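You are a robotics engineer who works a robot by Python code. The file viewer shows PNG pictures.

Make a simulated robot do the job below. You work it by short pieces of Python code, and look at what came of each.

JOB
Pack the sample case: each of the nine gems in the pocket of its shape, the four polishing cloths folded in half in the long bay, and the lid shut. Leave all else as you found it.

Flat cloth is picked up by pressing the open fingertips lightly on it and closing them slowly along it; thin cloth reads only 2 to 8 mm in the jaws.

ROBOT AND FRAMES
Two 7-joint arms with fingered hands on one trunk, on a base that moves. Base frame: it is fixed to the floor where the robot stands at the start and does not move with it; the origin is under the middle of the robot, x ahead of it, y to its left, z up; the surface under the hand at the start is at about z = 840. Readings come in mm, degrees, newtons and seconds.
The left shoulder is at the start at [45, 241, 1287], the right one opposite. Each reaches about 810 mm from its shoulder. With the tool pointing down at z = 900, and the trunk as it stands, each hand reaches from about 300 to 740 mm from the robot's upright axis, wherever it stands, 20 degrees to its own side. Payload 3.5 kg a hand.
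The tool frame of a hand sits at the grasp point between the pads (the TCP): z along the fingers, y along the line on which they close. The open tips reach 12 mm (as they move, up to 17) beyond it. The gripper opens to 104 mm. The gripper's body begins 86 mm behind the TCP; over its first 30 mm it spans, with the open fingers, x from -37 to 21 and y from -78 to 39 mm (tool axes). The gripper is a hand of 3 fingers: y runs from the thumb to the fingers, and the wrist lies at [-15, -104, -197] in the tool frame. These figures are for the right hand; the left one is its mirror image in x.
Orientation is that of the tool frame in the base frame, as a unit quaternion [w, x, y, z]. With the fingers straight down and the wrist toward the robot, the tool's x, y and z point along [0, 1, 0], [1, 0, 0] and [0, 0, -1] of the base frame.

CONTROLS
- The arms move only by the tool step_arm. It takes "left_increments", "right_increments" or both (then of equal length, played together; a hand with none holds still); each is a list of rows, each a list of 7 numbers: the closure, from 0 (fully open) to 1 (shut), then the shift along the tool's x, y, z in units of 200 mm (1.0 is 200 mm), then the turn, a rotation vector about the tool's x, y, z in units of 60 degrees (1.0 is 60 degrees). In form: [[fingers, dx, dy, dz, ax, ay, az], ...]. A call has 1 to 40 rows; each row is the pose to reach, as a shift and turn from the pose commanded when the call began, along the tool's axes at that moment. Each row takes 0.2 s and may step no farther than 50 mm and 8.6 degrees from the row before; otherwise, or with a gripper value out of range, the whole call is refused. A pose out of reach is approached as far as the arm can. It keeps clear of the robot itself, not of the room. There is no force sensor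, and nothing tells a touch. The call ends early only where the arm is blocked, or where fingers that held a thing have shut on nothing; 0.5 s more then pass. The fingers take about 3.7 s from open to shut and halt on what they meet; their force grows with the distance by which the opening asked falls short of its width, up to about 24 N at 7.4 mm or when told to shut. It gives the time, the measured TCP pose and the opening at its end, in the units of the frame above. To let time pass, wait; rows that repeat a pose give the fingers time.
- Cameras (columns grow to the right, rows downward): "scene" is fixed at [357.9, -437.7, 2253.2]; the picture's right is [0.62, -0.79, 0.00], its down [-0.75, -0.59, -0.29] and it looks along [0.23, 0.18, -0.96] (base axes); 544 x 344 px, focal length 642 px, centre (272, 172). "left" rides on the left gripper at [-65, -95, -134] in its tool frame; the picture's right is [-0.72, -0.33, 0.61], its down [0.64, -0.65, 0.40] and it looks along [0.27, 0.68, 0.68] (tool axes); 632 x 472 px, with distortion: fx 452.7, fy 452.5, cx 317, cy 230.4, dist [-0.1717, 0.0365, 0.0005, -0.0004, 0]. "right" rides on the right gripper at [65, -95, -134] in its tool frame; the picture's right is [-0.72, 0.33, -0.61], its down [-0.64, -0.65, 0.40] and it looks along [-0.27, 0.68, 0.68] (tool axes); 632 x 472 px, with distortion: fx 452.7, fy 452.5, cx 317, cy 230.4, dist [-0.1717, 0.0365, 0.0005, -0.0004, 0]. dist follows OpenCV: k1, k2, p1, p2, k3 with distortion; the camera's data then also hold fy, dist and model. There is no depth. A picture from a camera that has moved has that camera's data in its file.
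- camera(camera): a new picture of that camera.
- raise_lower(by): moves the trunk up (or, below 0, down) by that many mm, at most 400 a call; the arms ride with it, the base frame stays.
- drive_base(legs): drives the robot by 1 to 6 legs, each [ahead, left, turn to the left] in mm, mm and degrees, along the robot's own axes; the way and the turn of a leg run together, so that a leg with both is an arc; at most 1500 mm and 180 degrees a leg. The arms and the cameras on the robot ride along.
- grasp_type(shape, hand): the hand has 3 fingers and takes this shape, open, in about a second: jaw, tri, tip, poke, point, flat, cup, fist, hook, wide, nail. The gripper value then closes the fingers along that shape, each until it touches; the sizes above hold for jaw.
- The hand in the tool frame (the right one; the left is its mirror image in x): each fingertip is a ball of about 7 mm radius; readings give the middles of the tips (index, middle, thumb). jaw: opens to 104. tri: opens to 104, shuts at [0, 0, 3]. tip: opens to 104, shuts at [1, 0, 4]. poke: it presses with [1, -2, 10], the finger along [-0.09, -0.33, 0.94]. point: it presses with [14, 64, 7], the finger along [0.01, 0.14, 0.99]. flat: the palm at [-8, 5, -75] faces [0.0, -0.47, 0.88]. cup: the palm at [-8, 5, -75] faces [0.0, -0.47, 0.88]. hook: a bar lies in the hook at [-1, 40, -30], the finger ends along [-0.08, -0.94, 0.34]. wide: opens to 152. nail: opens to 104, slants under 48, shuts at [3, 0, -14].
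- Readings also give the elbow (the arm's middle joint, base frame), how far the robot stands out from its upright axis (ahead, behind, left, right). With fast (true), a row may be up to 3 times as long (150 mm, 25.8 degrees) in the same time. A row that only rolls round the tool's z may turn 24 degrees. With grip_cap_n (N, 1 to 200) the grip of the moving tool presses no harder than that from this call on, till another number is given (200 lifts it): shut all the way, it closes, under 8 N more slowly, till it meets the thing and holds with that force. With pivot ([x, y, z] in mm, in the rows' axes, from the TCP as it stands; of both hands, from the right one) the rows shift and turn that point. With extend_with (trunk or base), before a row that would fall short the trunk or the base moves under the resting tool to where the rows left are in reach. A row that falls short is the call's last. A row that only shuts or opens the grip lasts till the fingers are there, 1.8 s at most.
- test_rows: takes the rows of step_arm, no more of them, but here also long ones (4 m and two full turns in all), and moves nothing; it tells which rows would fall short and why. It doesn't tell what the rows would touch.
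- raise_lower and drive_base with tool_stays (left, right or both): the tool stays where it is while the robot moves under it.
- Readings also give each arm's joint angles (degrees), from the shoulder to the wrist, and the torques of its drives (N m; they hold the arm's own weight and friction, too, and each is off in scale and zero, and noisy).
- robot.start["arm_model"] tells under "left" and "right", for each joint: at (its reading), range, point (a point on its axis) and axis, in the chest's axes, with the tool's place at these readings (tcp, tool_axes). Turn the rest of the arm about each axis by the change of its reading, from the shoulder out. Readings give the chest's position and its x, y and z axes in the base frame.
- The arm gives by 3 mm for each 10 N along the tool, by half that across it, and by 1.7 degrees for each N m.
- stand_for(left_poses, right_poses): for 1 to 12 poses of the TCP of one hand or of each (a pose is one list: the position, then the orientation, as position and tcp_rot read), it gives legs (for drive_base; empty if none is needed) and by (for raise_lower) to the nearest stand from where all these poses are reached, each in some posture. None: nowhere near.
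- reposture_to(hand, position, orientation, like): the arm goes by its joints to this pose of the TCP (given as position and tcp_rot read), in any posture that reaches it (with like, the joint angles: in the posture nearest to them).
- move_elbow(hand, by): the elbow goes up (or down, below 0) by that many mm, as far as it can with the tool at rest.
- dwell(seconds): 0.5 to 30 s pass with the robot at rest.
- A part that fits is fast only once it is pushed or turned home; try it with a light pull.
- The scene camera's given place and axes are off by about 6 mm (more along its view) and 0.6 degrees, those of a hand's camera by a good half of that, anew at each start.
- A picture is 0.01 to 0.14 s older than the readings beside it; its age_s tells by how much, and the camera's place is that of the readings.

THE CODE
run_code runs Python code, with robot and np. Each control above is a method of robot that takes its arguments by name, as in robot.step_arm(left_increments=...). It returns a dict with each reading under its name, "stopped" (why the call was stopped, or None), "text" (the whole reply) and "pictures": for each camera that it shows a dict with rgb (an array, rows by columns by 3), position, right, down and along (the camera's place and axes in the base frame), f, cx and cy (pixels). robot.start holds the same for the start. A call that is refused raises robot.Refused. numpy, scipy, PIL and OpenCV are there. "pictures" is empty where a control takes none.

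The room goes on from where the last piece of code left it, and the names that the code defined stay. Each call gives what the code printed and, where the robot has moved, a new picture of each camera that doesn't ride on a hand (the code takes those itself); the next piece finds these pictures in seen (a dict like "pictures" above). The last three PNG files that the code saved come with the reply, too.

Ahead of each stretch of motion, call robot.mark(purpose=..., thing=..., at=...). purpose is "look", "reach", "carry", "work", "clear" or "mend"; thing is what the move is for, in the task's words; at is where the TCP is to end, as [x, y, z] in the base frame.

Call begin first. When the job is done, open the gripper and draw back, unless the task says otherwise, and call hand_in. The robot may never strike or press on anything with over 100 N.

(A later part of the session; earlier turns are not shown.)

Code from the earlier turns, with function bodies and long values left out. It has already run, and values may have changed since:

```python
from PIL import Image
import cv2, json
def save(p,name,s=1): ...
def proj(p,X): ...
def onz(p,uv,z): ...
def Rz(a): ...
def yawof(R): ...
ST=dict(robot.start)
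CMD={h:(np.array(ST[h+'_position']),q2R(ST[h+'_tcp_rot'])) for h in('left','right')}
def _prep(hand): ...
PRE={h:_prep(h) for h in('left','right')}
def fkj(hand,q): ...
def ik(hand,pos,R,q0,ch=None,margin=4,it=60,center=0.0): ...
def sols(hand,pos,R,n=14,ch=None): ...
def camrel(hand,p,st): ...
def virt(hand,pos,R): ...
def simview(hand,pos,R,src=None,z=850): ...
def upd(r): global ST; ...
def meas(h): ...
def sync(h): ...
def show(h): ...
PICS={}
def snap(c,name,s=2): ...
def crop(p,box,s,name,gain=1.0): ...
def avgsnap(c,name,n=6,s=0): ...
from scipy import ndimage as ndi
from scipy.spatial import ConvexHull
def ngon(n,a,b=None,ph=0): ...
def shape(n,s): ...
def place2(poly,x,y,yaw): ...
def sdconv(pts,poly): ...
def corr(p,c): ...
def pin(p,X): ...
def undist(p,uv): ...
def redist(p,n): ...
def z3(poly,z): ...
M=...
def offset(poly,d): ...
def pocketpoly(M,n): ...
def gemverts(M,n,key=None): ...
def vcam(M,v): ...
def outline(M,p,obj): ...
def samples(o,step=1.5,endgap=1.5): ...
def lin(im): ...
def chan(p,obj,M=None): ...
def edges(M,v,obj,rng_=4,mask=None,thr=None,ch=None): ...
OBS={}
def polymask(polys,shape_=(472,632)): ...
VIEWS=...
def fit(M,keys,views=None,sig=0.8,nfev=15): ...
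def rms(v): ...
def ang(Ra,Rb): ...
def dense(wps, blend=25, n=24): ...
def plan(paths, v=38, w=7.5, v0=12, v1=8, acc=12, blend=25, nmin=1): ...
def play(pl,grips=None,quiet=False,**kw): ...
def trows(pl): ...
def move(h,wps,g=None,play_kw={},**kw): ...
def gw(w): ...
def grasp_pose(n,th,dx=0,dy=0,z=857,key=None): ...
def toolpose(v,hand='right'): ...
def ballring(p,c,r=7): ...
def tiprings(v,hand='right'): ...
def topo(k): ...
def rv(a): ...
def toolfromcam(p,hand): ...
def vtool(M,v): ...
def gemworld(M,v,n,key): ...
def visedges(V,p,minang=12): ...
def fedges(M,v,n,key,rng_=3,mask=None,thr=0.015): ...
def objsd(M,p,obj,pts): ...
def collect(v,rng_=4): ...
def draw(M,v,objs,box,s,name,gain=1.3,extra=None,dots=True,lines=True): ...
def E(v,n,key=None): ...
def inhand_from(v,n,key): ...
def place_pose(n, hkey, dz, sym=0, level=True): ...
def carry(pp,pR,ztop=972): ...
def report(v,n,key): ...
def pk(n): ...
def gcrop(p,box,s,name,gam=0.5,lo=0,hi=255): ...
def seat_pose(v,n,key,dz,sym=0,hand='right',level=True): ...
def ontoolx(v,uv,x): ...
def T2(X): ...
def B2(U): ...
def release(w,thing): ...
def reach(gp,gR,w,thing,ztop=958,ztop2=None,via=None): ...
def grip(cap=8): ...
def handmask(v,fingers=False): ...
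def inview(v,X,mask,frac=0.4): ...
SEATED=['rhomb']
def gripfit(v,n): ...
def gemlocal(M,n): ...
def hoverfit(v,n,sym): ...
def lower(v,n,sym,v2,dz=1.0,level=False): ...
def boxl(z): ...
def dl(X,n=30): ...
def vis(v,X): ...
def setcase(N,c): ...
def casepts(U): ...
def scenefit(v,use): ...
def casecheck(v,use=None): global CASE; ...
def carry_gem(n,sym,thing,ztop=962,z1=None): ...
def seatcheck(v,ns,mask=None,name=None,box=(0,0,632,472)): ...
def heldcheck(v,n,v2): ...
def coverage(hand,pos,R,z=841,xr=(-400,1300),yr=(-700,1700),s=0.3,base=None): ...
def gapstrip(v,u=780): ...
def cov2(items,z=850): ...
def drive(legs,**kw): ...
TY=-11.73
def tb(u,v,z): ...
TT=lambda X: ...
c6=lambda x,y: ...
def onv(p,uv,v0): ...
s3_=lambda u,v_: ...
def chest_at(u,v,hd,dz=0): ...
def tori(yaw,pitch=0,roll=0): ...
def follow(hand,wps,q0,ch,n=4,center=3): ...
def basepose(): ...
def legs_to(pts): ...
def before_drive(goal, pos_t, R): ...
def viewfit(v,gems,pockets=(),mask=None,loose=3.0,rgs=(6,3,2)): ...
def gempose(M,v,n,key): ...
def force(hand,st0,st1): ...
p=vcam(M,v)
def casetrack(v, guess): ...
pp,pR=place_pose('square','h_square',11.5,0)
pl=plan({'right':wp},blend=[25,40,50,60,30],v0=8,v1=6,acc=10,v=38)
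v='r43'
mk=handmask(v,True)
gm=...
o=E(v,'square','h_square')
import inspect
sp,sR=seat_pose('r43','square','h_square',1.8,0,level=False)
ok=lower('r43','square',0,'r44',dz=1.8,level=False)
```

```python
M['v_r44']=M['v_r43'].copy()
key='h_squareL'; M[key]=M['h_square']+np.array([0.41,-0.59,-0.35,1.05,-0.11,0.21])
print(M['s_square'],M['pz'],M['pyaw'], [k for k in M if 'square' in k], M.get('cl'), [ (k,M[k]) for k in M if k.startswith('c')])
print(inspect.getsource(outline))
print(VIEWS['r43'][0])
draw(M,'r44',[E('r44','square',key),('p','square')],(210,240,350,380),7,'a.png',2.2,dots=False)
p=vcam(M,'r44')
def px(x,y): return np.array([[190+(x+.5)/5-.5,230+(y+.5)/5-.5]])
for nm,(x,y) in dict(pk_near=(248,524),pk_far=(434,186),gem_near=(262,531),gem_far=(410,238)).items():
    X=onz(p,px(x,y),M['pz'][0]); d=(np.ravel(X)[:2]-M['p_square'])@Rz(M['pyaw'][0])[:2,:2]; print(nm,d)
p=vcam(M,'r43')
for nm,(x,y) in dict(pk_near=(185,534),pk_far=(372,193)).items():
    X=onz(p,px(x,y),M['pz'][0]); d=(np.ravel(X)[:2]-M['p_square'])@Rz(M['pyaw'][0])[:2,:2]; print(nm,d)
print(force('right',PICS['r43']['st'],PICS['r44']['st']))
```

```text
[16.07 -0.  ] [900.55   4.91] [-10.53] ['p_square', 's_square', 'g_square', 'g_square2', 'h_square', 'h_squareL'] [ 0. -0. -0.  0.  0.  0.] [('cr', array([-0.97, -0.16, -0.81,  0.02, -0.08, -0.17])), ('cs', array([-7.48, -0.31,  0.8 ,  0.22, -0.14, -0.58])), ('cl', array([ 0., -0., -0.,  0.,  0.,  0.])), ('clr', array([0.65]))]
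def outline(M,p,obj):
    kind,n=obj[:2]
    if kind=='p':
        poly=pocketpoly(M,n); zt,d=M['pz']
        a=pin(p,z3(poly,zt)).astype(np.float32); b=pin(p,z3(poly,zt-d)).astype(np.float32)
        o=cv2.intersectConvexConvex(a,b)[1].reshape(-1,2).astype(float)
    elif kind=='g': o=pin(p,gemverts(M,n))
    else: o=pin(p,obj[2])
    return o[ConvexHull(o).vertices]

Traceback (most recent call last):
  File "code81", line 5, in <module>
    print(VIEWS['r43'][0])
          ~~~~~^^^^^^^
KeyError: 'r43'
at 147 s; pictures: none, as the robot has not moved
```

```python
print(pocketpoly(M,'square')-M['p_square'])
pp=pocketpoly(M,'square'); X=np.c_[pp,np.full(len(pp),M['pz'][0])]
draw(M,'r44',[E('r44','square',key)],(210,240,350,380),7,'a.png',2.2,dots=False,extra=[(X,(255,0,0))])
p=vcam(M,'r44')
def px(x,y): return np.array([[190+(x+.5)/5-.5,230+(y+.5)/5-.5]])
for nm,(x,y) in dict(pk_near=(248,524),pk_far=(434,186),gem_near=(262,531),gem_far=(410,238)).items():
    X=onz(p,px(x,y),M['pz'][0]); d=(np.ravel(X)[:2]-M['p_square'])@Rz(M['pyaw'][0])[:2,:2]; print(nm,d)
p=vcam(M,'r43')
for nm,(x,y) in dict(pk_near=(185,534),pk_far=(372,193)).items():
    X=onz(p,px(x,y),M['pz'][0]); d=(np.ravel(X)[:2]-M['p_square'])@Rz(M['pyaw'][0])[:2,:2]; print(nm,d)
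print(force('right',PICS['r43']['st'],PICS['r44']['st']))
print(gemworld(M,'r44','square',key))
```

```text
[[ 19.49  13.38]
 [-13.38  19.49]
 [-19.49 -13.38]
 [ 13.38 -19.49]]
pk_near [-17.75 -16.54]
pk_far [-17.11  19.64]
gem_near [-16.42 -16.19]
gem_far [-16.83  13.81]
pk_near [-17.17 -16.77]
pk_far [-17.22  19.84]
(array([-0.7 ,  2.17, -4.97]), array([-1.67, -0.71, -1.22, -0.41,  0.34, -0.04, -0.05]), array([-1.73, -0.6 , -1.2 , -0.35,  0.2 ,  0.14,  0.04]))
[[ 433.91 -250.37  899.22]
 [ 402.29 -244.74  900.17]
 [ 396.66 -276.38  900.33]
 [ 428.28 -282.01  899.38]
 [ 434.36 -250.37  914.22]
 [ 402.74 -244.74  915.17]
 [ 397.11 -276.38  915.33]
 [ 428.73 -282.01  914.38]
 [ 426.19 -256.22  921.6 ]
 [ 408.8  -253.13  922.12]
 [ 405.7  -270.53  922.21]
 [ 423.1  -273.63  921.69]]
at 147 s; pictures: a.png
```

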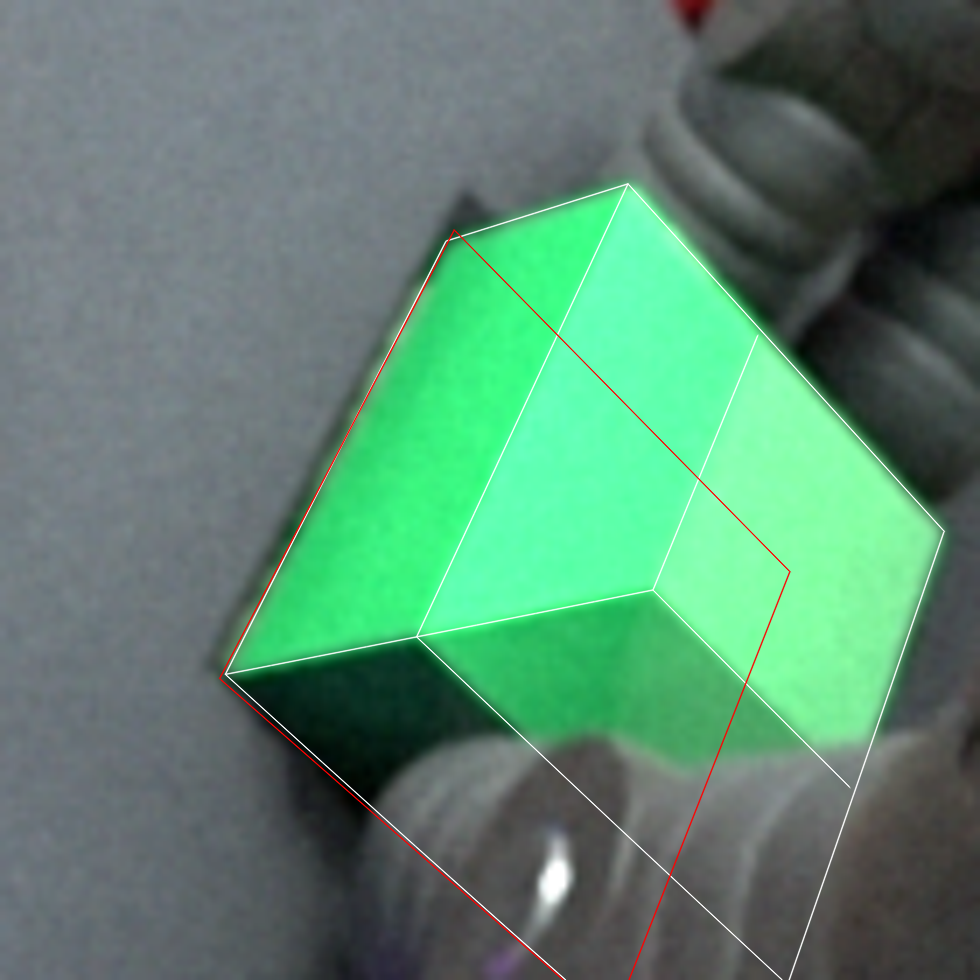

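```python
del M[key]
p0,Rc=CMD['right']; d=tb(0.8,0.8,0)
robot.mark(purpose='carry',thing='square gem',at=(p0+d).round().tolist())
play({'right':[(p0+d*0.8+[0,0,2.0],Rc),(p0+d+[0,0,1.0],Rc),(p0+d,Rc)]})
heldcheck('r43','square','r45')
```

```text
right t=148.0 pos [ 414.  -263.1  915.7] yaw 78.7 z-axis [ 17.5  -3.3 -98.4] w 29.1 q [ 73.  37. -96. 103.  33. -54.  49.] stopped: None
   err [0.2 1.2 1.6] 0.3 deg tips [[6.1, 20.5, 3.5], [-10.4, 21.2, 4.1], [0.3, -20.9, 3.5]]
slip in hand [ 0.26 -0.55 -0.11  1.26 -0.39  0.43]
gem-pocket dxy [0.13 0.75] bottom over foam -1.0 dyaw 0.2 tilt [ 1.6  -0.15]
at 148 s; pictures: scene, c2.png
```

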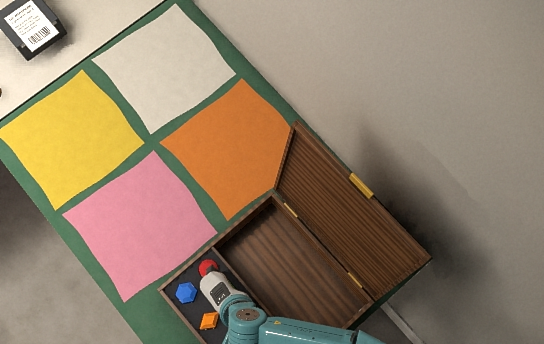

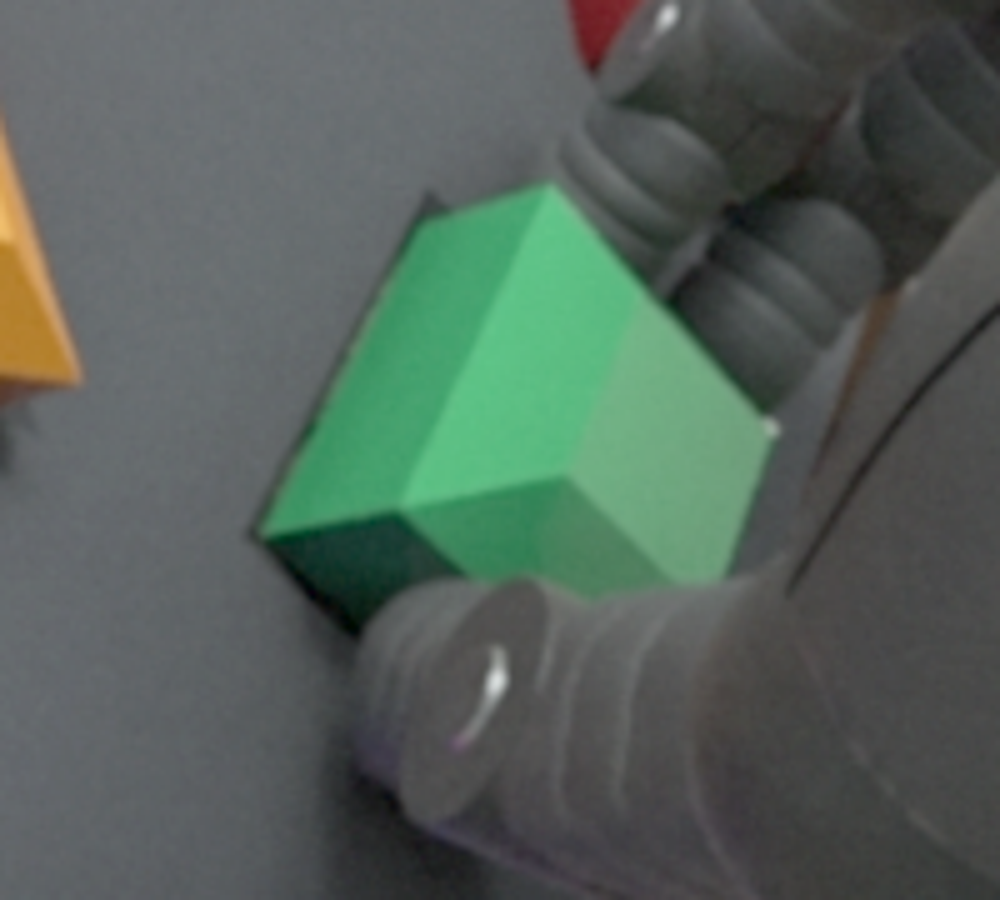

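```python
print(PICS['r43']['st']['right_fingertips'],PICS['r43']['st']['right_position'],PICS['r43']['cmd']['right'][0])
p0,Rc=CMD['right']
robot.mark(purpose='carry',thing='square gem',at=(p0+[0,0,-2]).round().tolist())
play({'right':[(p0+[-0.2,-0.2,-2.0],Rc)]})
heldcheck('r43','square','r46')
print(force('right',PICS['r43']['st'],PICS['r46']['st']))
```

```text
[[5.8, 21.4, 3.8], [-10.6, 22.4, 4.4], [0.3, -20.9, 3.5]] [415.0, -263.7, 922.2] [ 414.33 -264.37  922.84]
right t=148.2 pos [ 414.2 -263.   915.5] yaw 78.6 z-axis [ 17.5  -3.2 -98.4] w 29.1 q [ 73.  37. -96. 103.  33. -54.  49.] stopped: None
   err [0.6 1.5 3.4] 0.4 deg tips [[6.1, 20.5, 3.5], [-10.4, 21.2, 4.1], [-0.3, -22.1, 2.7]]
slip in hand [ 0.18 -0.61 -0.06  1.4  -0.6   0.51]
gem-pocket dxy [0.63 0.62] bottom over foam -1.3 dyaw 0.3 tilt [ 1.66 -0.5 ]
(array([ 0.28,  1.22, -6.96]), array([-2.71,  0.16, -2.22, -0.91,  0.43, -0.26, -0.17]), array([-2.76,  0.2 , -2.19, -0.88,  0.35, -0.23, -0.01]))
at 149 s; pictures: scene, c2.png
```

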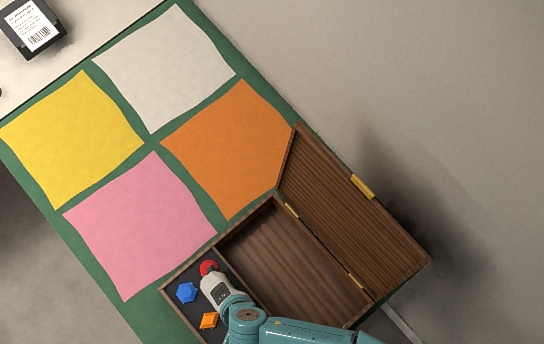

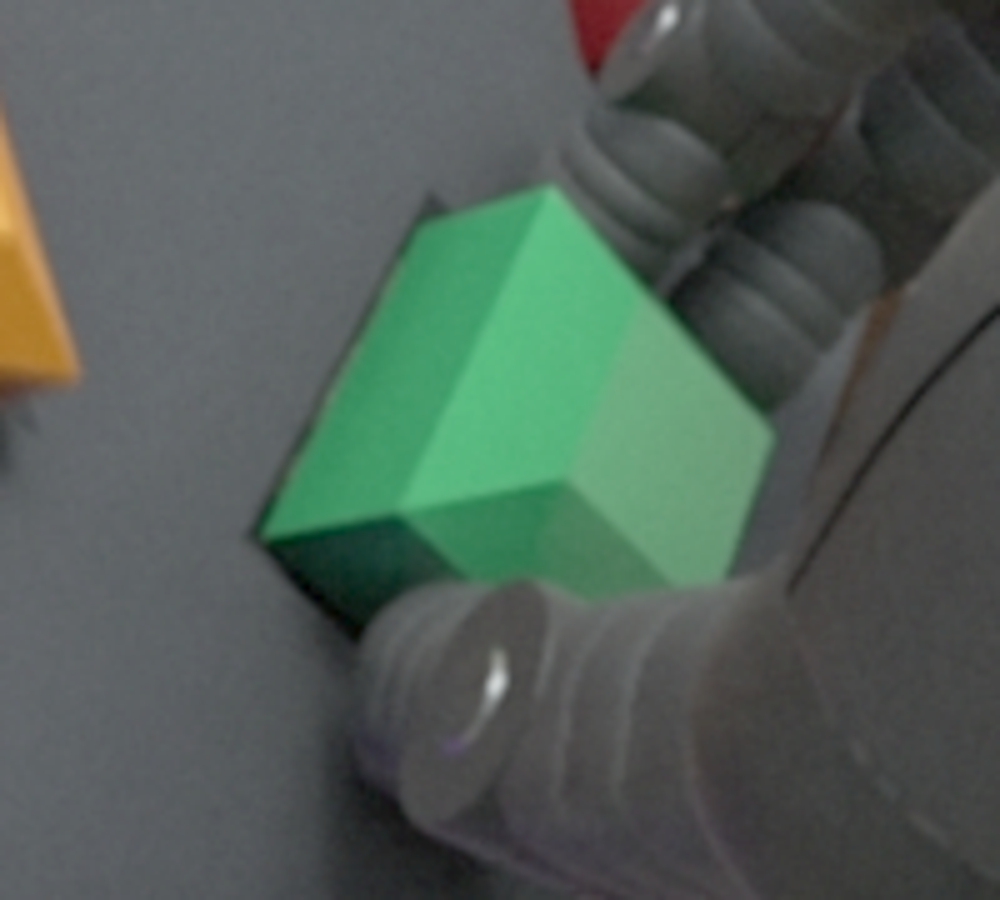

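```python
p0,Rc=CMD['right']
robot.mark(purpose='clear',thing='square gem',at=(p0+[0,0,45]).round().tolist())
play({'right':[(p0+[0,0,4.0],Rc)]},{'right':gw(38)})
p=avgsnap('right','r47',4); M['v_r47']=M['v_r43'].copy()
gcrop(p,(190,230,390,410),5,'c2.png',0.6)
seatcheck('r47',['square'],handmask('r47'),'a.png',(150,200,430,430))
```

```text
right t=149.8 pos [ 413.9 -264.2  915.7] yaw 78.6 z-axis [ 17.2  -3.7 -98.4] w 32.3 q [ 73.  38. -96. 103.  33. -55.  49.] stopped: None
   err [ 0.3  0.3 -0.4] 0.2 deg tips [[5.3, 21.6, 2.7], [-11.6, 22.4, 3.6], [0.1, -24.9, 2.5]]
square 134 dxy [ 1.51 -0.6 ] above floor -1.2 tilt [0.55 1.52] dyaw -0.7
at 150 s; pictures: scene, c2.png, a.png
```

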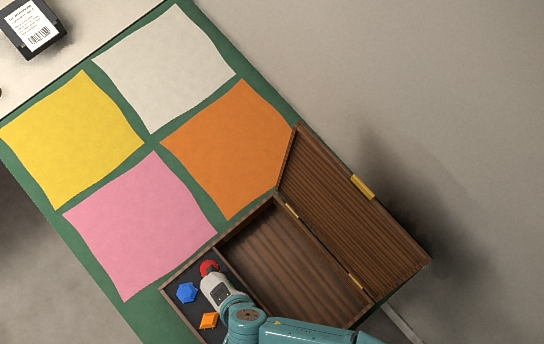

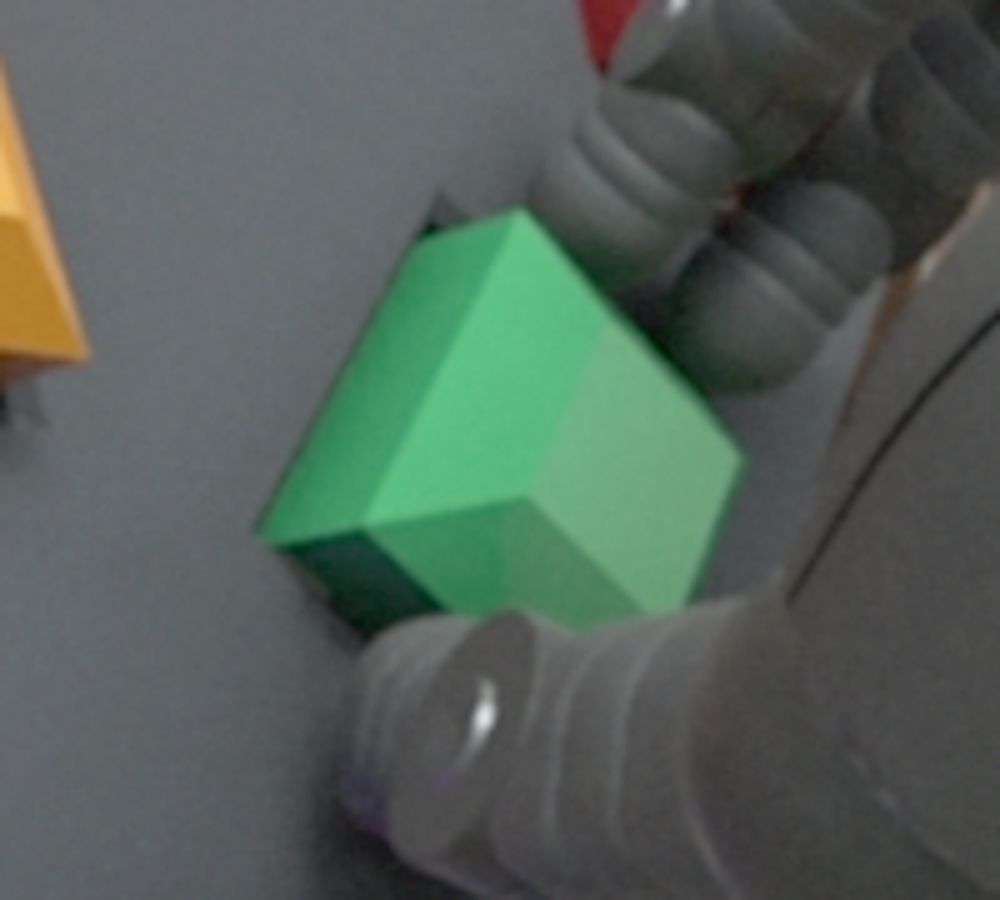

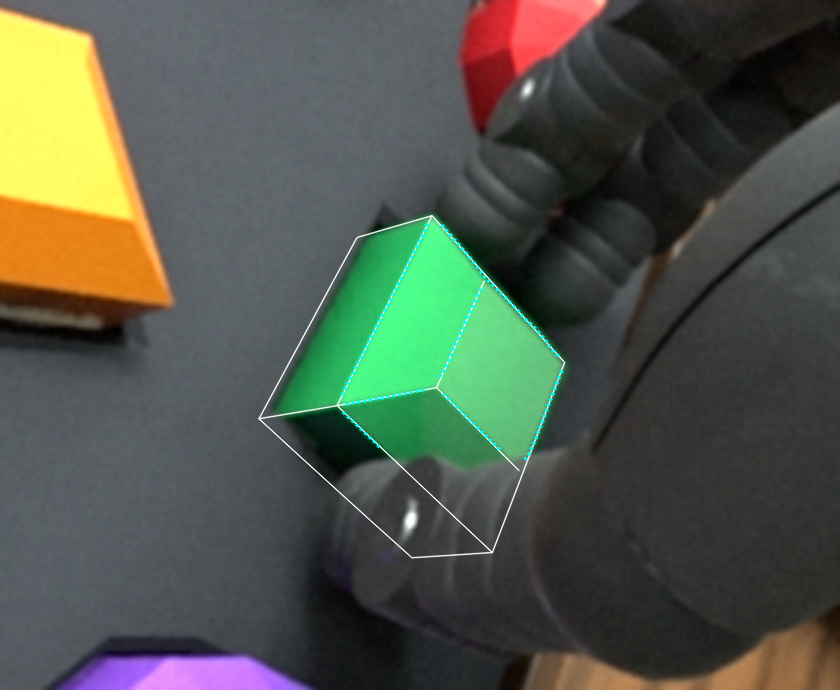

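```python
SEATED.append('square')
print({k:v for k,v in ST.items() if k not in('pictures','text')})
print(robot.start['arm_model']['right'])
print(list(PICS))
```

```text
{'stopped': None, 'time': 149.8, 'left_position': [37.4, -61.9, 1260.1], 'left_tcp_rot': [-0.01, -0.125, 0.99, 0.068], 'left_gripper_width': 103.7, 'left_shape': 'jaw', 'left_fingertips': [[-6.4, 58.6, 3.1], [11.5, 59.1, 3.8], [0.3, -58.7, 1.7]], 'left_joint angles': [150.4, 45.2, -119.5, 127.4, 92.0, -107.4, 124.0], 'left_joint torques': [8.28, -4.66, 3.69, -3.79, -0.79, -0.42, 0.27], 'left_elbow': [-210.0, -108.0, 1470.0], 'right_position': [413.9, -264.2, 915.7], 'right_tcp_rot': [0.088, 0.099, 0.991, -0.01], 'right_gripper_width': 32.3, 'right_shape': 'jaw', 'right_fingertips': [[5.3, 21.6, 2.7], [-11.6, 22.4, 3.6], [0.1, -24.9, 2.5]], 'right_joint angles': [73.0, 37.5, -96.2, 103.1, 33.4, -54.8, 48.9], 'right_joint torques': [11.74, 1.56, 5.92, 2.25, -0.19, 0.48, 0.2], 'right_elbow': [464.0, -615.0, 1191.0], 'trunk travel left (down, up)': [-382.0, 372.0], 'robot x, y, heading': [-23.4, -543.9, 46.0], 'stands out': [560.0, 240.0, 510.0, 470.0], 'chest position': [-4.4, -524.9, 1287.5], 'chest axes': [[0.6893, 0.7209, -0.0714], [-0.7228, 0.6911, 0.0], [0.0493, 0.0517, 0.9974]], 'arm_model': {'left': {'at': [101.92, 8.33, -74.81, 87.2, 60.45, -97.85, 72.82], 'range': [[-66.0, 170.0], [-23.0, 147.0], [-147.0, 147.0], [2.0, 144.0], [-164.0, 164.0], [-115.0, 115.0], [-172.0, 172.0]], 'point': [[20.0, 173.5, 0.0], [20.0, 240.5, 0.0], [107.6, 253.6, 18.5], [314.4, 256.8, 69.8], [353.6, 177.9, 101.6], [378.2, -1.3, 157.4], [414.3, -1.3, 115.9]], 'axis': [[0.0, -1.0, 0.0], [-0.2065, 0.0, 0.9784], [-0.9681, -0.1448, -0.2043], [0.2364, -0.2593, -0.9364], [-0.1298, 0.9467, -0.2949], [-0.7211, -0.2943, -0.6273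], [-0.6565, 0.0007, 0.7543]], 'slides': [False, False, False, False, False, False, False], 'tcp': [496.2, -16.5, -32.0], 'tool_axes': [[0.0013, 1.0, 0.0002], [0.9975, -0.0013, 0.0703], [0.0703, 0.0001, -0.9975]]}, 'right': {'at': [29.0, 100.3, 10.17, 114.32, -81.57, 84.02, -154.19], 'range': [[-66.0, 170.0], [-23.0, 147.0], [-147.0, 147.0], [2.0, 144.0], [-164.0, 164.0], [-115.0, 115.0], [-172.0, 172.0]], 'point': [[20.0, -173.5, 0.0], [20.0, -240.5, 0.0], [12.2, -329.5, 14.1], [16.2, -536.4, 65.2], [89.3, -523.1, 122.1], [230.1, -440.9, 218.4], [266.2, -440.9, 176.9]], 'axis': [[0.0, -1.0, 0.0], [-0.8747, 0.0, -0.4847], [-0.0866, -0.9839, 0.1563], [-0.6239, 0.1759, 0.7615], [0.7435, 0.434, 0.5089], [-0.3298, 0.8998, -0.2855], [0.6561, 0.001, -0.7547]], 'slides': [False, False, False, False, False, False, False], 'tcp': [348.0, -425.6, 28.9], 'tool_axes': [[-0.0014, 1.0, 0.0002], [0.9976, 0.0014, 0.0698], [0.0698, 0.0003, -0.9976]]}}, "right joints allow a turn about the tool's z of": [160.0, -130.0], "left joints allow a turn about the tool's z of": [270.0, -70.0]}
{'at': [29.0, 100.3, 10.17, 114.32, -81.57, 84.02, -154.19], 'range': [[-66.0, 170.0], [-23.0, 147.0], [-147.0, 147.0], [2.0, 144.0], [-164.0, 164.0], [-115.0, 115.0], [-172.0, 172.0]], 'point': [[20.0, -173.5, 0.0], [20.0, -240.5, 0.0], [12.2, -329.5, 14.1], [16.2, -536.4, 65.2], [89.3, -523.1, 122.1], [230.1, -440.9, 218.4], [266.2, -440.9, 176.9]], 'axis': [[0.0, -1.0, 0.0], [-0.8747, 0.0, -0.4847], [-0.0866, -0.9839, 0.1563], [-0.6239, 0.1759, 0.7615], [0.7435, 0.434, 0.5089], [-0.3298, 0.8998, -0.2855], [0.6561, 0.001, -0.7547]], 'slides': [False, False, False, False, False, False, False], 'tcp': [348.0, -425.6, 28.9], 'tool_axes': [[-0.0014, 1.0, 0.0002], [0.9976, 0.0014, 0.0698], [0.0698, 0.0003, -0.9976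]]}
['r1', 's1', 'r0', 'l0', 'l1', 'r2', 'r3', 'r4', 'r5', 'r6', 'r7', 'r8', 'r9', 'r10', 's2', 'r11', 'r12', 'r13', 's3', 'r14', 'r15', 'r16', 's4', 'r17', 'r18', 'r19', 's5', 'r20', 'r21', 'r22', 's6', 'r23', 'r24', 'r25', 's7', 'r26', 'r27', 'r28', 'l2', 'r29', 's8', 'r30', 'r31', 'l3', 'r32', 'l4', 'r33', 'l5', 'r34', 'l6', 'r35', 'l7', 'r36', 'r37', 's9', 'r38', 'r39', 's10', 'r40', 's11', 'r41', 'r42', 's12', 'r43', 'r44', 'r45', 'r46', 'r47']
at 150 s; pictures: none, as the robot has not moved
```

```python
p=avgsnap('scene','s20',8)
def tview(p,z,ur,vr,sc=2,name=None,grid=50):
    us=np.arange(ur[1],ur[0],-1/sc); vs=np.arange(vr[1],vr[0],-1/sc)
    V,U=np.meshgrid(vs,us); B=np.c_[U.ravel(),V.ravel()]@Rz(TY)[:2,:2].T
    uv=proj(p,np.c_[B,np.full(U.size,z)]).astype(np.float32)
    im=cv2.remap(np.array(p['rgb']).astype(np.uint8),uv[:,0].reshape(U.shape),uv[:,1].reshape(U.shape),cv2.INTER_CUBIC); raw=im.copy()
    if grid:
        ov=im.copy()
        for x in range(int(np.ceil(ur[0]/grid))*grid,int(ur[1])+1,grid): r=int(round((ur[1]-x)*sc)); cv2.line(ov,(0,r),(im.shape[1],r),(0,255,255),1)
        for y in range(int(np.ceil(vr[0]/grid))*grid,int(vr[1])+1,grid): c=int(round((vr[1]-y)*sc)); cv2.line(ov,(c,0),(c,im.shape[0]),(0,255,255),1)
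        im=cv2.addWeighted(im,0.75,ov,0.25,0)
        for x in range(int(np.ceil(ur[0]/grid))*grid,int(ur[1])+1,grid): r=int(round((ur[1]-x)*sc)); cv2.putText(im,str(x),(2,r-2),0,0.4,(255,255,255),1)
        for y in range(int(np.ceil(vr[0]/grid))*grid,int(vr[1])+1,grid): c=int(round((vr[1]-y)*sc)); cv2.putText(im,str(y),(c+2,12),0,0.4,(255,255,255),1)
    if name: Image.fromarray(im).save(name)
    return raw
raw=tview(vcam(M,'s20'),842,(220,900),(-450,620),1.2,'a.png')
```

```text
at 150 s; pictures: a.png
```

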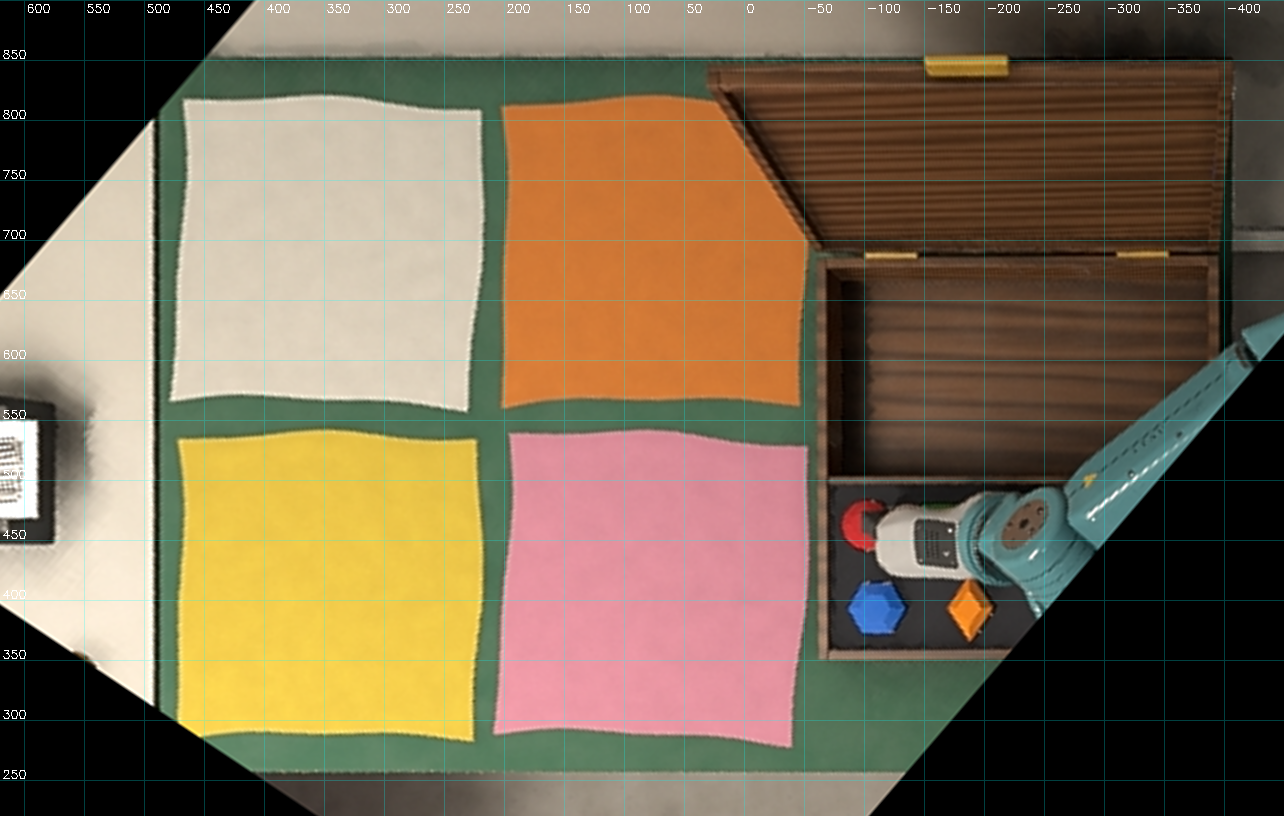

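```python
def clothmask(raw,seed,tol=0.045):
    f=raw.astype(float)+5; ch=f/f.sum(2,keepdims=True); c=ch[seed[0]-8:seed[0]+8,seed[1]-8:seed[1]+8].reshape(-1,3).mean(0)
    b=f.sum(2); b0=b[seed[0]-8:seed[0]+8,seed[1]-8:seed[1]+8].mean()
    m=((np.linalg.norm(ch-c,axis=2)<tol)&(b>0.68*b0)).astype(np.uint8)
    m=cv2.morphologyEx(m,cv2.MORPH_OPEN,np.ones((5,5),np.uint8))
    n,l=cv2.connectedComponents(m); return l==l[seed]
UR,VR,SC=(220,900),(-450,620),2
raw=tview(vcam(M,'s20'),842,UR,VR,SC,None)
CL={}
for nm,(u,v),tol in [('pink',(410,80),0.05),('orange',(690,90),0.09),('yellow',(410,345),0.09),('white',(690,345),0.04)]:
    m=clothmask(raw,(int((UR[1]-u)*SC),int((VR[1]-v)*SC)),tol); r,c=np.nonzero(m); U=UR[1]-r/SC; V=VR[1]-c/SC
    cs=[(U[i].round(1),V[i].round(1)) for i in (np.argmin(U+V),np.argmax(U-V),np.argmax(U+V),np.argmin(U-V))]
    vc=V.mean(); 
    print(nm,'centre %.1f %.1f'%(U.mean(),vc),'area',np.sqrt(m.sum())/SC,'corners',np.array(cs).tolist())
    for dv in(-95,0,95):
        k=np.abs(V-vc-dv)<2; print('   at v %.0f: u %.1f..%.1f mid %.1f'%(vc+dv,U[k].min(),U[k].max(),(U[k].min()+U[k].max())/2))
    k=np.abs(U-U.mean())<2; print('   v range',V[k].min(),V[k].max())
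    CL[nm]=(U.mean(),vc,np.array(cs))
ims=[np.array(PICS[k]['rgb']) for k in ['l2','l3','l4','l5','l6','l7']]
Image.fromarray(np.vstack([np.hstack(ims[:3]),np.hstack(ims[3:])])).save('a.png')
ims=[np.array(PICS[k]['rgb']) for k in ['r30','r31','r32','r33','r34','r35']]
Image.fromarray(np.vstack([np.hstack(ims[:3]),np.hstack(ims[3:])])).save('b.png')
```

```text
pink centre 412.4 75.1 area 247.96169058949408 corners [[281.0, -38.5], [527.5, -50.5], [538.5, 192.0], [291.5, 207.5]]
   at v -20: u 280.5..529.0 mid 404.8
   at v 75: u 289.0..541.0 mid 415.0
   at v 170: u 293.5..538.5 mid 416.0
   v range -52.5 200.0
orange centre 686.1 81.5 area 238.82682010193076 corners [[566.0, -44.5], [815.0, 22.5], [810.0, 198.0], [564.0, 200.0]]
   at v -14: u 567.5..763.0 mid 665.2
   at v 81: u 569.0..819.0 mid 694.0
   at v 176: u 566.5..811.5 mid 689.0
   v range -51.5 199.0
yellow centre 413.2 345.5 area 248.2982078066614 corners [[286.0, 226.0], [530.5, 223.5], [530.0, 472.0], [298.5, 472.0]]
   at v 250: u 285.0..533.5 mid 409.2
   at v 345: u 289.0..542.0 mid 415.5
   at v 440: u 288.5..535.0 mid 411.8
   v range 218.0 470.0
white centre 691.2 346.1 area 249.1224598465582 corners [[558.0, 231.0], [808.5, 220.5], [817.5, 466.5], [566.5, 478.5]]
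   at v 251: u 560.0..809.0 mid 684.5
   at v 346: u 567.0..820.5 mid 693.8
   at v 441: u 570.0..817.0 mid 693.5
   v range 218.0 471.5
at 150 s; pictures: a.png, b.png
```

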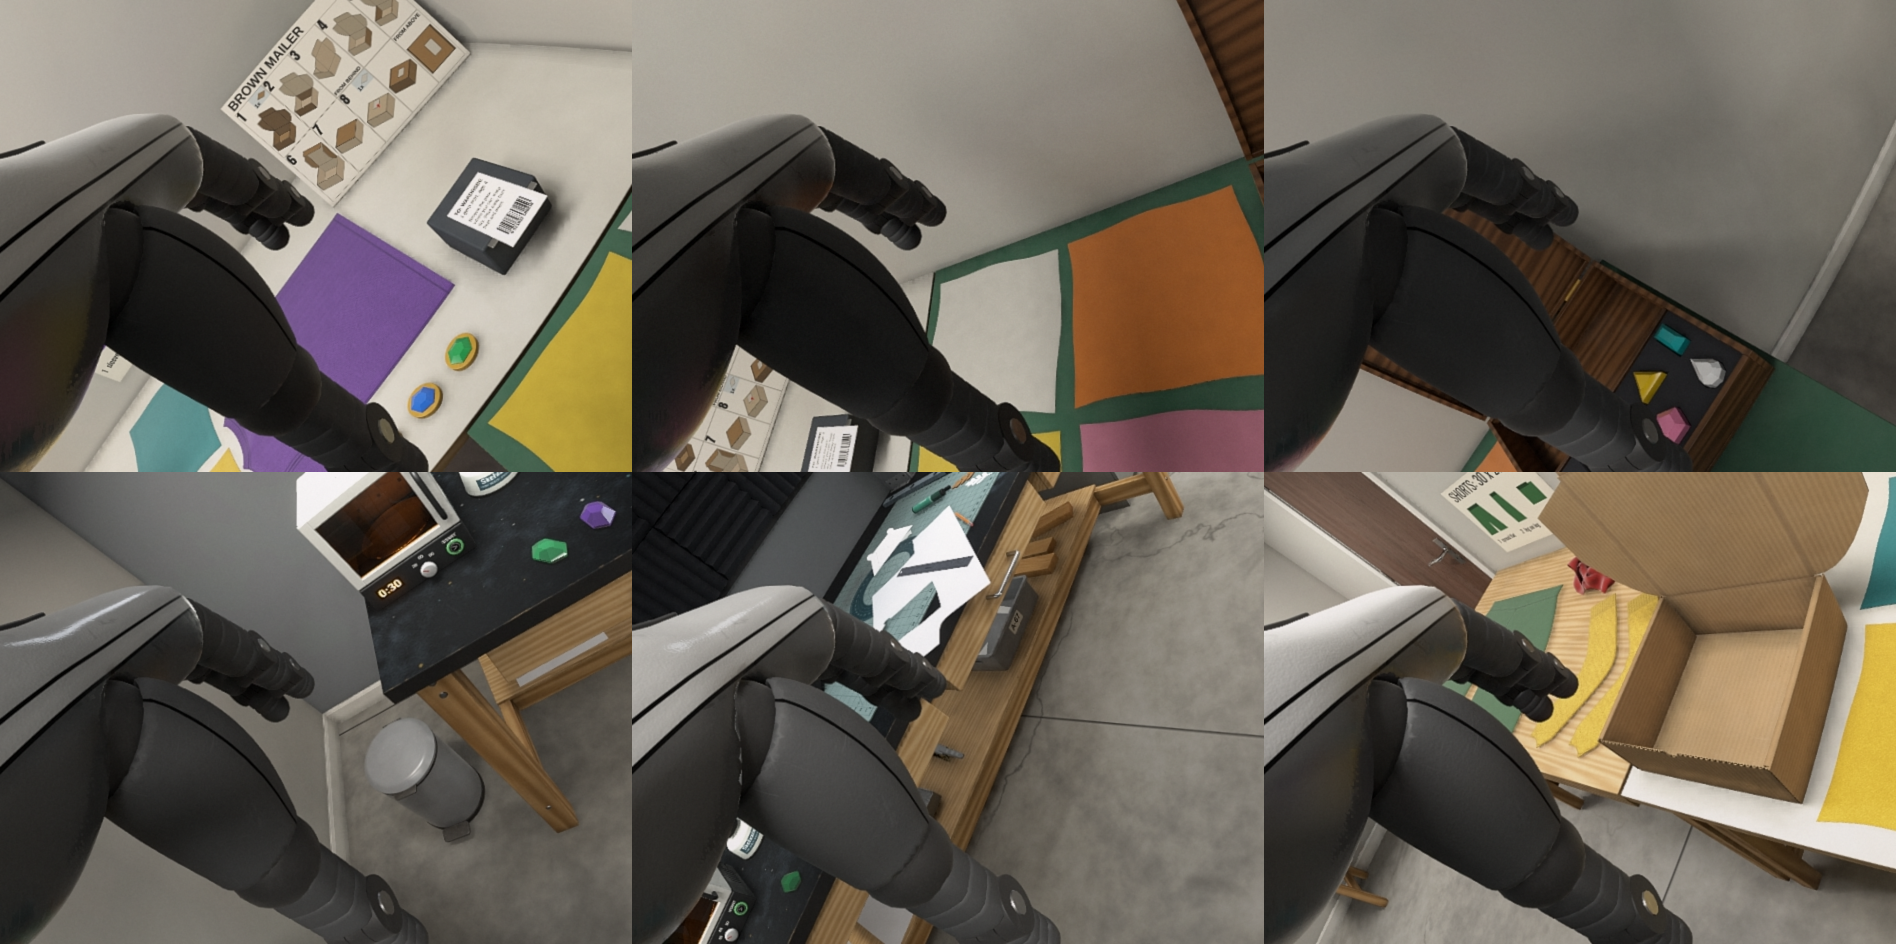

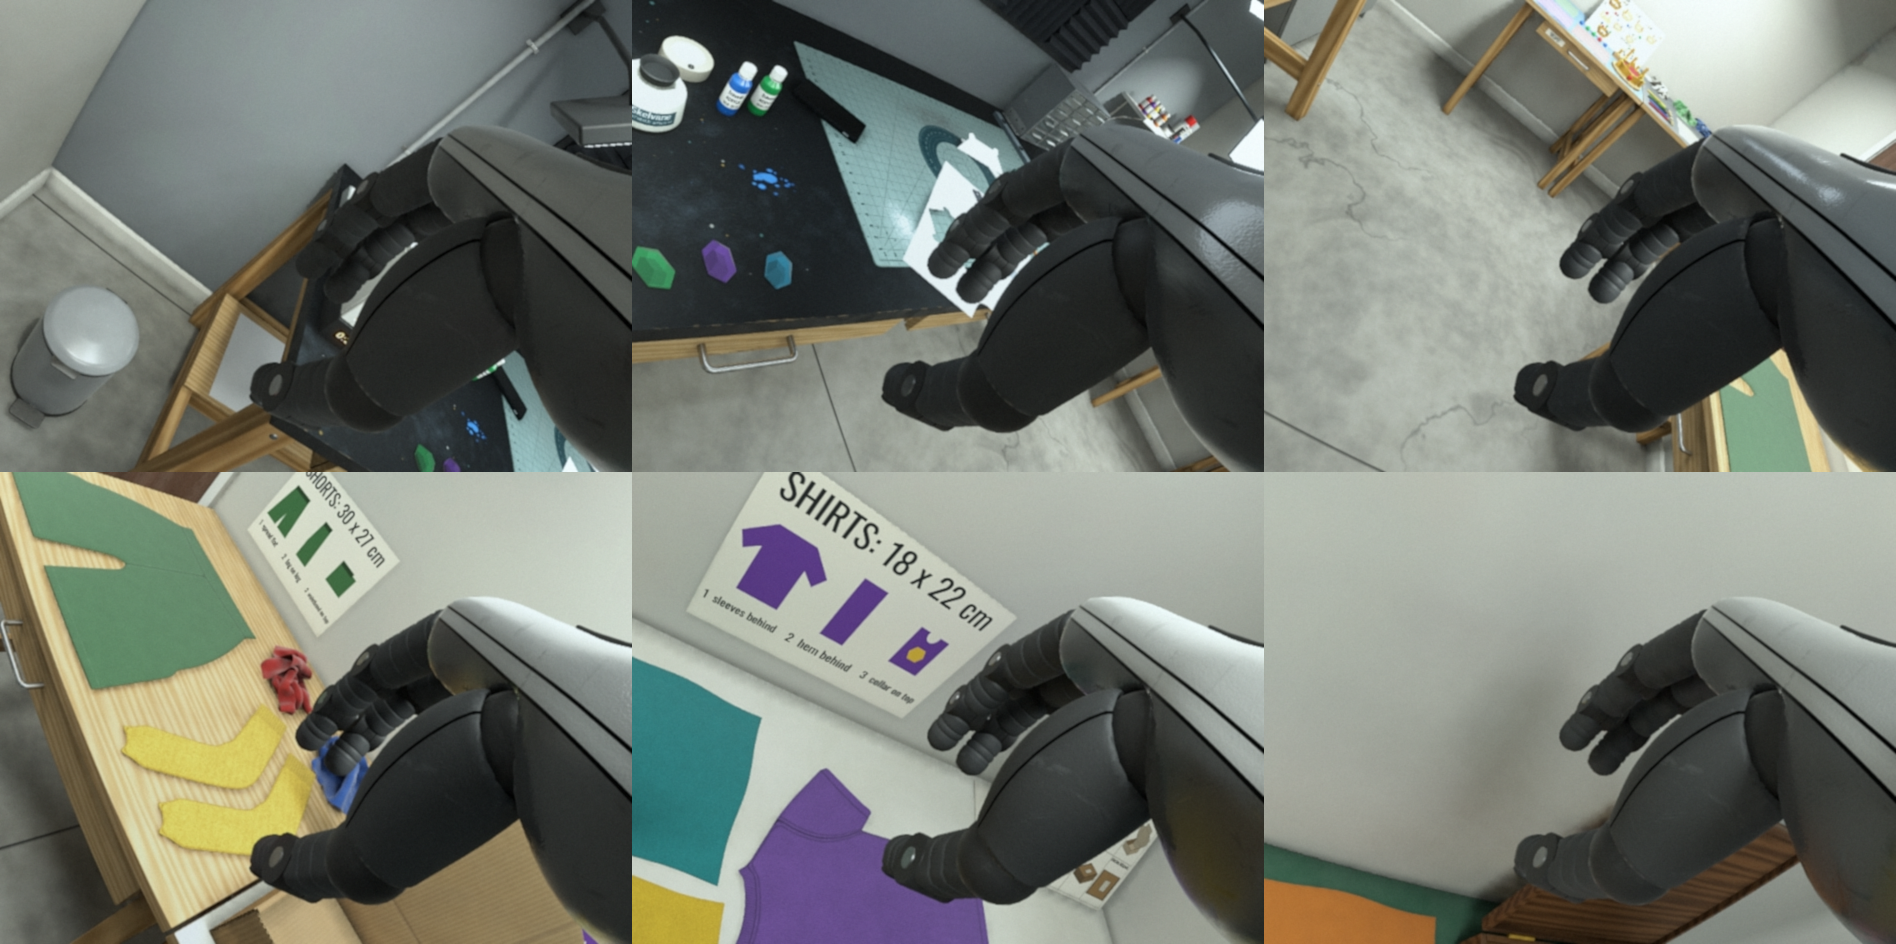

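```python
GP={'pink':((406,-20),(416,170)),'orange':((692,-16),(689,174)),'yellow':((409.5,250),(412,440)),'white':((685,251),(693.5,441))}
qR=np.array(ST['right_joint angles']); qL=np.array(ST['left_joint angles'])
def seq(nm,i):
    u,v=GP[nm][i]; return [(tb(u,v,1000),tori(0)),(tb(u,v,851),tori(0)),(tb(min(u,620),v,1030),tori(0))]
def bay(i):
    v=(-326,-136)[i]; return [(tb(620,v,1030),tori(1,10)),(tb(630,v,950),tori(1,10)),(tb(550,v,862),tori(1,10)),(tb(540,v,1000),tori(1,5))]
for B,dz in [((30,-80,0),-100),((30,-30,0),-150)]:
    ch=chest_at(*B,dz); print('base',B,dz)
    for i,(hand,q) in enumerate([('right',qR),('left',qL)]):
        w=seq('pink',i)+bay(i)+seq('orange',i)+bay(i)[:1]
        q,e=ik(hand,*w[0],q,ch,it=100,center=3)
        print(hand,q.round(),e)
        for o in follow(hand,w,q,ch): print('   ',o)
```

```text
base (30, -80, 0) -100
right [104.   2. -96. 114.  63. -95. 112.] 0.032191721703307946
    (0, 23, [85, 0, -110, 107, 41, -90, 116], [370.0, -294.0, 1130.0])
    (0, 20, [110, 2, -95, 113, 69, -93, 111], [365.0, -304.0, 1270.0])
    (0, 25, [102, 52, -97, 102, 55, -60, 61], [283.0, -539.0, 1211.0])
    (0, 43, [85, 50, -89, 98, 43, -57, 62], [288.0, -532.0, 1153.0])
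    (0, 32, [66, 57, -84, 112, 23, -58, 74], [243.0, -557.0, 1100.0])
    (0, 25, [81, 59, -75, 119, 51, -75, 60], [251.0, -565.0, 1155.0])
    (6, 4, [95, -19, -90, 21, 64, -62, 47], [350.0, -195.0, 1191.0])
    (18, 4, [78, -19, -90, 19, 50, -48, 53], [339.0, -195.0, 1111.0])
    (1, 4, [95, -4, -83, 61, 54, -81, 66], [373.0, -270.0, 1197.0])
    (0, 35, [91, 51, -82, 102, 52, -66, 56], [284.0, -539.0, 1179.0])
left [102.  71. -95. 140.  60. -77.  73.] 9.875934109022817
    (9, 4, [68, 68, -94, 135, 24, -68, 82], [198.0, 430.0, 1123.0])
    (10, 4, [91, 70, -76, 140, 65, -85, 69], [202.0, 435.0, 1188.0])
    (0, 12, [96, 1, -89, 74, 46, -80, 78], [376.0, 135.0, 1199.0])
    (0, 22, [86, -1, -91, 70, 37, -74, 80], [372.0, 129.0, 1146.0])
    (0, 24, [73, 3, -93, 85, 22, -82, 91], [356.0, 148.0, 1076.0])
    (0, 23, [90, 4, -85, 91, 44, -92, 85], [376.0, 153.0, 1166.0])
    (0, 30, [90, 36, -80, 69, 63, -65, 36], [335.0, 314.0, 1173.0])
    (0, 54, [74, 32, -79, 61, 53, -50, 38], [330.0, 295.0, 1097.0])
    (0, 39, [88, 46, -73, 92, 60, -76, 45], [301.0, 360.0, 1169.0])
    (0, 23, [93, 0, -85, 74, 42, -82, 76], [376.0, 134.0, 1184.0])
base (30, -30, 0) -150
right [113.  12. -94. 122.  71. -93. 110.] 0.026975430924417405
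    (0, 21, [96, 9, -110, 120, 48, -88, 118], [376.0, -290.0, 1138.0])
    (0, 21, [120, 13, -94, 120, 78, -90, 108], [344.0, -309.0, 1269.0])
    (0, 21, [106, 57, -94, 99, 64, -61, 48], [259.0, -508.0, 1176.0])
    (0, 45, [90, 56, -87, 98, 53, -56, 51], [265.0, -506.0, 1126.0])
    (0, 29, [72, 66, -83, 115, 34, -55, 65], [214.0, -534.0, 1085.0])
    (0, 27, [88, 66, -73, 116, 61, -74, 51], [223.0, -534.0, 1131.0])
    (0, 15, [97, -8, -80, 36, 58, -72, 46], [368.0, -201.0, 1160.0])
    (0, 14, [82, -9, -83, 32, 49, -58, 51], [361.0, -193.0, 1081.0])
    (0, 20, [99, 5, -80, 69, 58, -85, 63], [375.0, -266.0, 1170.0])
    (0, 32, [95, 56, -78, 99, 61, -67, 45], [264.0, -506.0, 1145.0])
left [113.  59. -95. 140.  69. -84.  82.] 4.6217661761715405
    (10, 4, [82, 59, -99, 140, 33, -79, 89], [249.0, 454.0, 1094.0])
    (10, 4, [109, 59, -83, 140, 73, -91, 80], [247.0, 454.0, 1186.0])
    (0, 13, [105, -10, -93, 60, 57, -77, 76], [360.0, 128.0, 1193.0])
    (0, 12, [94, -11, -92, 58, 45, -74, 77], [365.0, 126.0, 1135.0])
    (0, 14, [82, -6, -95, 79, 31, -84, 92], [364.0, 150.0, 1071.0])
    (0, 17, [100, -6, -87, 80, 53, -91, 85], [370.0, 152.0, 1167.0])
    (0, 29, [97, 30, -84, 67, 66, -69, 40], [349.0, 335.0, 1156.0])
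    (0, 49, [81, 29, -83, 66, 54, -57, 45], [345.0, 331.0, 1076.0])
    (0, 34, [97, 39, -77, 90, 64, -81, 50], [324.0, 380.0, 1156.0])
    (0, 13, [102, -10, -87, 60, 51, -80, 73], [363.0, 128.0, 1178.0])
at 150 s; pictures: none, as the robot has not moved
```

```python
import itertools,time
q0s={'right':np.array([95,20,-90,90,55,-75,70.]),'left':np.array([95,20,-90,90,55,-75,70.])}
def score(B,dz,poses):
    ch=chest_at(*B,dz); worst=1e9; who=None
    for hand,(pos,R) in poses:
        q,e=ik(hand,pos,R,q0s[hand],ch,margin=0,it=40,center=3); rg=PRE[hand][7]
        m=min((q-rg[:,0]).min(),(rg[:,1]-q).min(),q[3]-18) - e
        if m<worst: worst=m; who=(hand,TT(pos)[0].round().tolist(),q.round().tolist())
    return worst,who
def pk(nm): return [(hand,(tb(*GP[nm][i],z),tori(0))) for i,hand in enumerate(['right','left']) for z in (851,)]
bp=[('left',(tb(620,-136,1030),tori(1,10))),('left',(tb(550,-136,862),tori(1,10))),('right',(tb(550,-326,862),tori(1,10)))]
res=[]
t0=time.time()
for u,v,hd,dz in itertools.product([0,20,40],[-70,-40,-10],[0],[-100,-150,-200]):
    res.append((score((u,v,hd),dz,pk('pink')+pk('orange')+bp),(u,v,hd,dz)))
for r in sorted(res,key=lambda r:-r[0][0])[:6]: print(r)
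for nms in (['yellow'],['white']):
    res=[]
    for u,v,hd,dz in itertools.product([-20,20,40],[160,220],[0,12],[-150]):
        res.append((score((u,v,hd),dz,sum([pk(n) for n in nms],[])),(u,v,hd,dz)))
    print(nms)
    for r in sorted(res,key=lambda r:-r[0][0])[:8]: print(r)
print(time.time()-t0)
```

```text
((np.float64(7.776663843509409), ('left', [416.0, 170.0, 851.0], [73.0, 53.0, -102.0, 136.0, 23.0, -80.0, 94.0])), (40, -10, 0, -100))
((np.float64(6.880022491594495), ('right', [692.0, -16.0, 851.0], [78.0, -14.0, -89.0, 25.0, 50.0, -52.0, 52.0])), (40, -40, 0, -100))
((np.float64(6.400621634715039), ('left', [620.0, -136.0, 1030.0], [102.0, -17.0, -87.0, 49.0, 52.0, -77.0, 70.0])), (20, -10, 0, -150))
((np.float64(4.291794334206977), ('left', [416.0, 170.0, 851.0], [89.0, 55.0, -94.0, 140.0, 45.0, -85.0, 88.0])), (20, -10, 0, -200))
((np.float64(2.932499588417784), ('left', [416.0, 170.0, 851.0], [81.0, 55.0, -99.0, 141.0, 33.0, -84.0, 92.0])), (40, -10, 0, -150))
((np.float64(2.1273580603454287), ('left', [416.0, 170.0, 851.0], [80.0, 62.0, -98.0, 142.0, 32.0, -79.0, 88.0])), (40, -40, 0, -150))
['yellow']
((np.float64(19.310271340219483), ('right', [410.0, 250.0, 851.0], [86.0, 11.0, -99.0, 107.0, 44.0, -96.0, 110.0])), (-20, 160, 12, -150))
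((np.float64(19.112605491647944), ('right', [410.0, 250.0, 851.0], [85.0, 23.0, -99.0, 119.0, 42.0, -96.0, 110.0])), (-20, 220, 12, -150))
((np.float64(14.973297839271465), ('left', [412.0, 440.0, 851.0], [81.0, 71.0, -95.0, 129.0, 40.0, -64.0, 71.0])), (-20, 160, 0, -150))
((np.float64(14.600647851285647), ('right', [410.0, 250.0, 851.0], [86.0, 9.0, -100.0, 113.0, 45.0, -100.0, 117.0])), (20, 160, 12, -150))
((np.float64(13.939786884118472), ('right', [410.0, 250.0, 851.0], [85.0, 20.0, -101.0, 125.0, 43.0, -101.0, 117.0])), (20, 220, 12, -150))
((np.float64(13.838322531789034), ('left', [412.0, 440.0, 851.0], [82.0, 60.0, -96.0, 130.0, 38.0, -72.0, 80.0])), (-20, 220, 0, -150))
((np.float64(12.314180374240708), ('right', [410.0, 250.0, 851.0], [86.0, 7.0, -101.0, 116.0, 46.0, -103.0, 120.0])), (40, 160, 12, -150))
((np.float64(11.367257816049683), ('right', [410.0, 250.0, 851.0], [85.0, 18.0, -102.0, 127.0, 43.0, -104.0, 121.0])), (40, 220, 12, -150))
['white']
((np.float64(23.214466799256932), ('left', [694.0, 441.0, 851.0], [84.0, 7.0, -87.0, 41.0, 65.0, -50.0, 30.0])), (40, 220, 12, -150))
((np.float64(21.39613014030516), ('left', [694.0, 441.0, 851.0], [84.0, 12.0, -86.0, 39.0, 70.0, -48.0, 21.0])), (40, 160, 12, -150))
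((np.float64(14.828924353413129), ('right', [685.0, 251.0, 851.0], [84.0, -8.0, -90.0, 39.0, 52.0, -60.0, 58.0])), (40, 220, 0, -150))
((np.float64(-4.316719864926261), ('left', [694.0, 441.0, 851.0], [84.0, -6.0, -81.0, 14.0, 72.0, -46.0, 11.0])), (20, 220, 12, -150))
((np.float64(-6.434261308731199), ('right', [685.0, 251.0, 851.0], [84.0, -20.0, -86.0, 12.0, 56.0, -52.0, 42.0])), (20, 220, 0, -150))
((np.float64(-8.38539327156542), ('left', [694.0, 441.0, 851.0], [84.0, -1.0, -80.0, 11.0, 77.0, -45.0, 1.0])), (20, 160, 12, -150))
((np.float64(-10.116095814570519), ('right', [685.0, 251.0, 851.0], [83.0, -23.0, -90.0, 18.0, 53.0, -55.0, 53.0])), (40, 160, 0, -150))
((np.float64(-92.98693678661101), ('left', [694.0, 441.0, 851.0], [85.0, -4.0, -100.0, 15.0, 102.0, -41.0, -4.0])), (-20, 160, 12, -150))
0.958216667175293
at 150 s; pictures: none, as the robot has not moved
```

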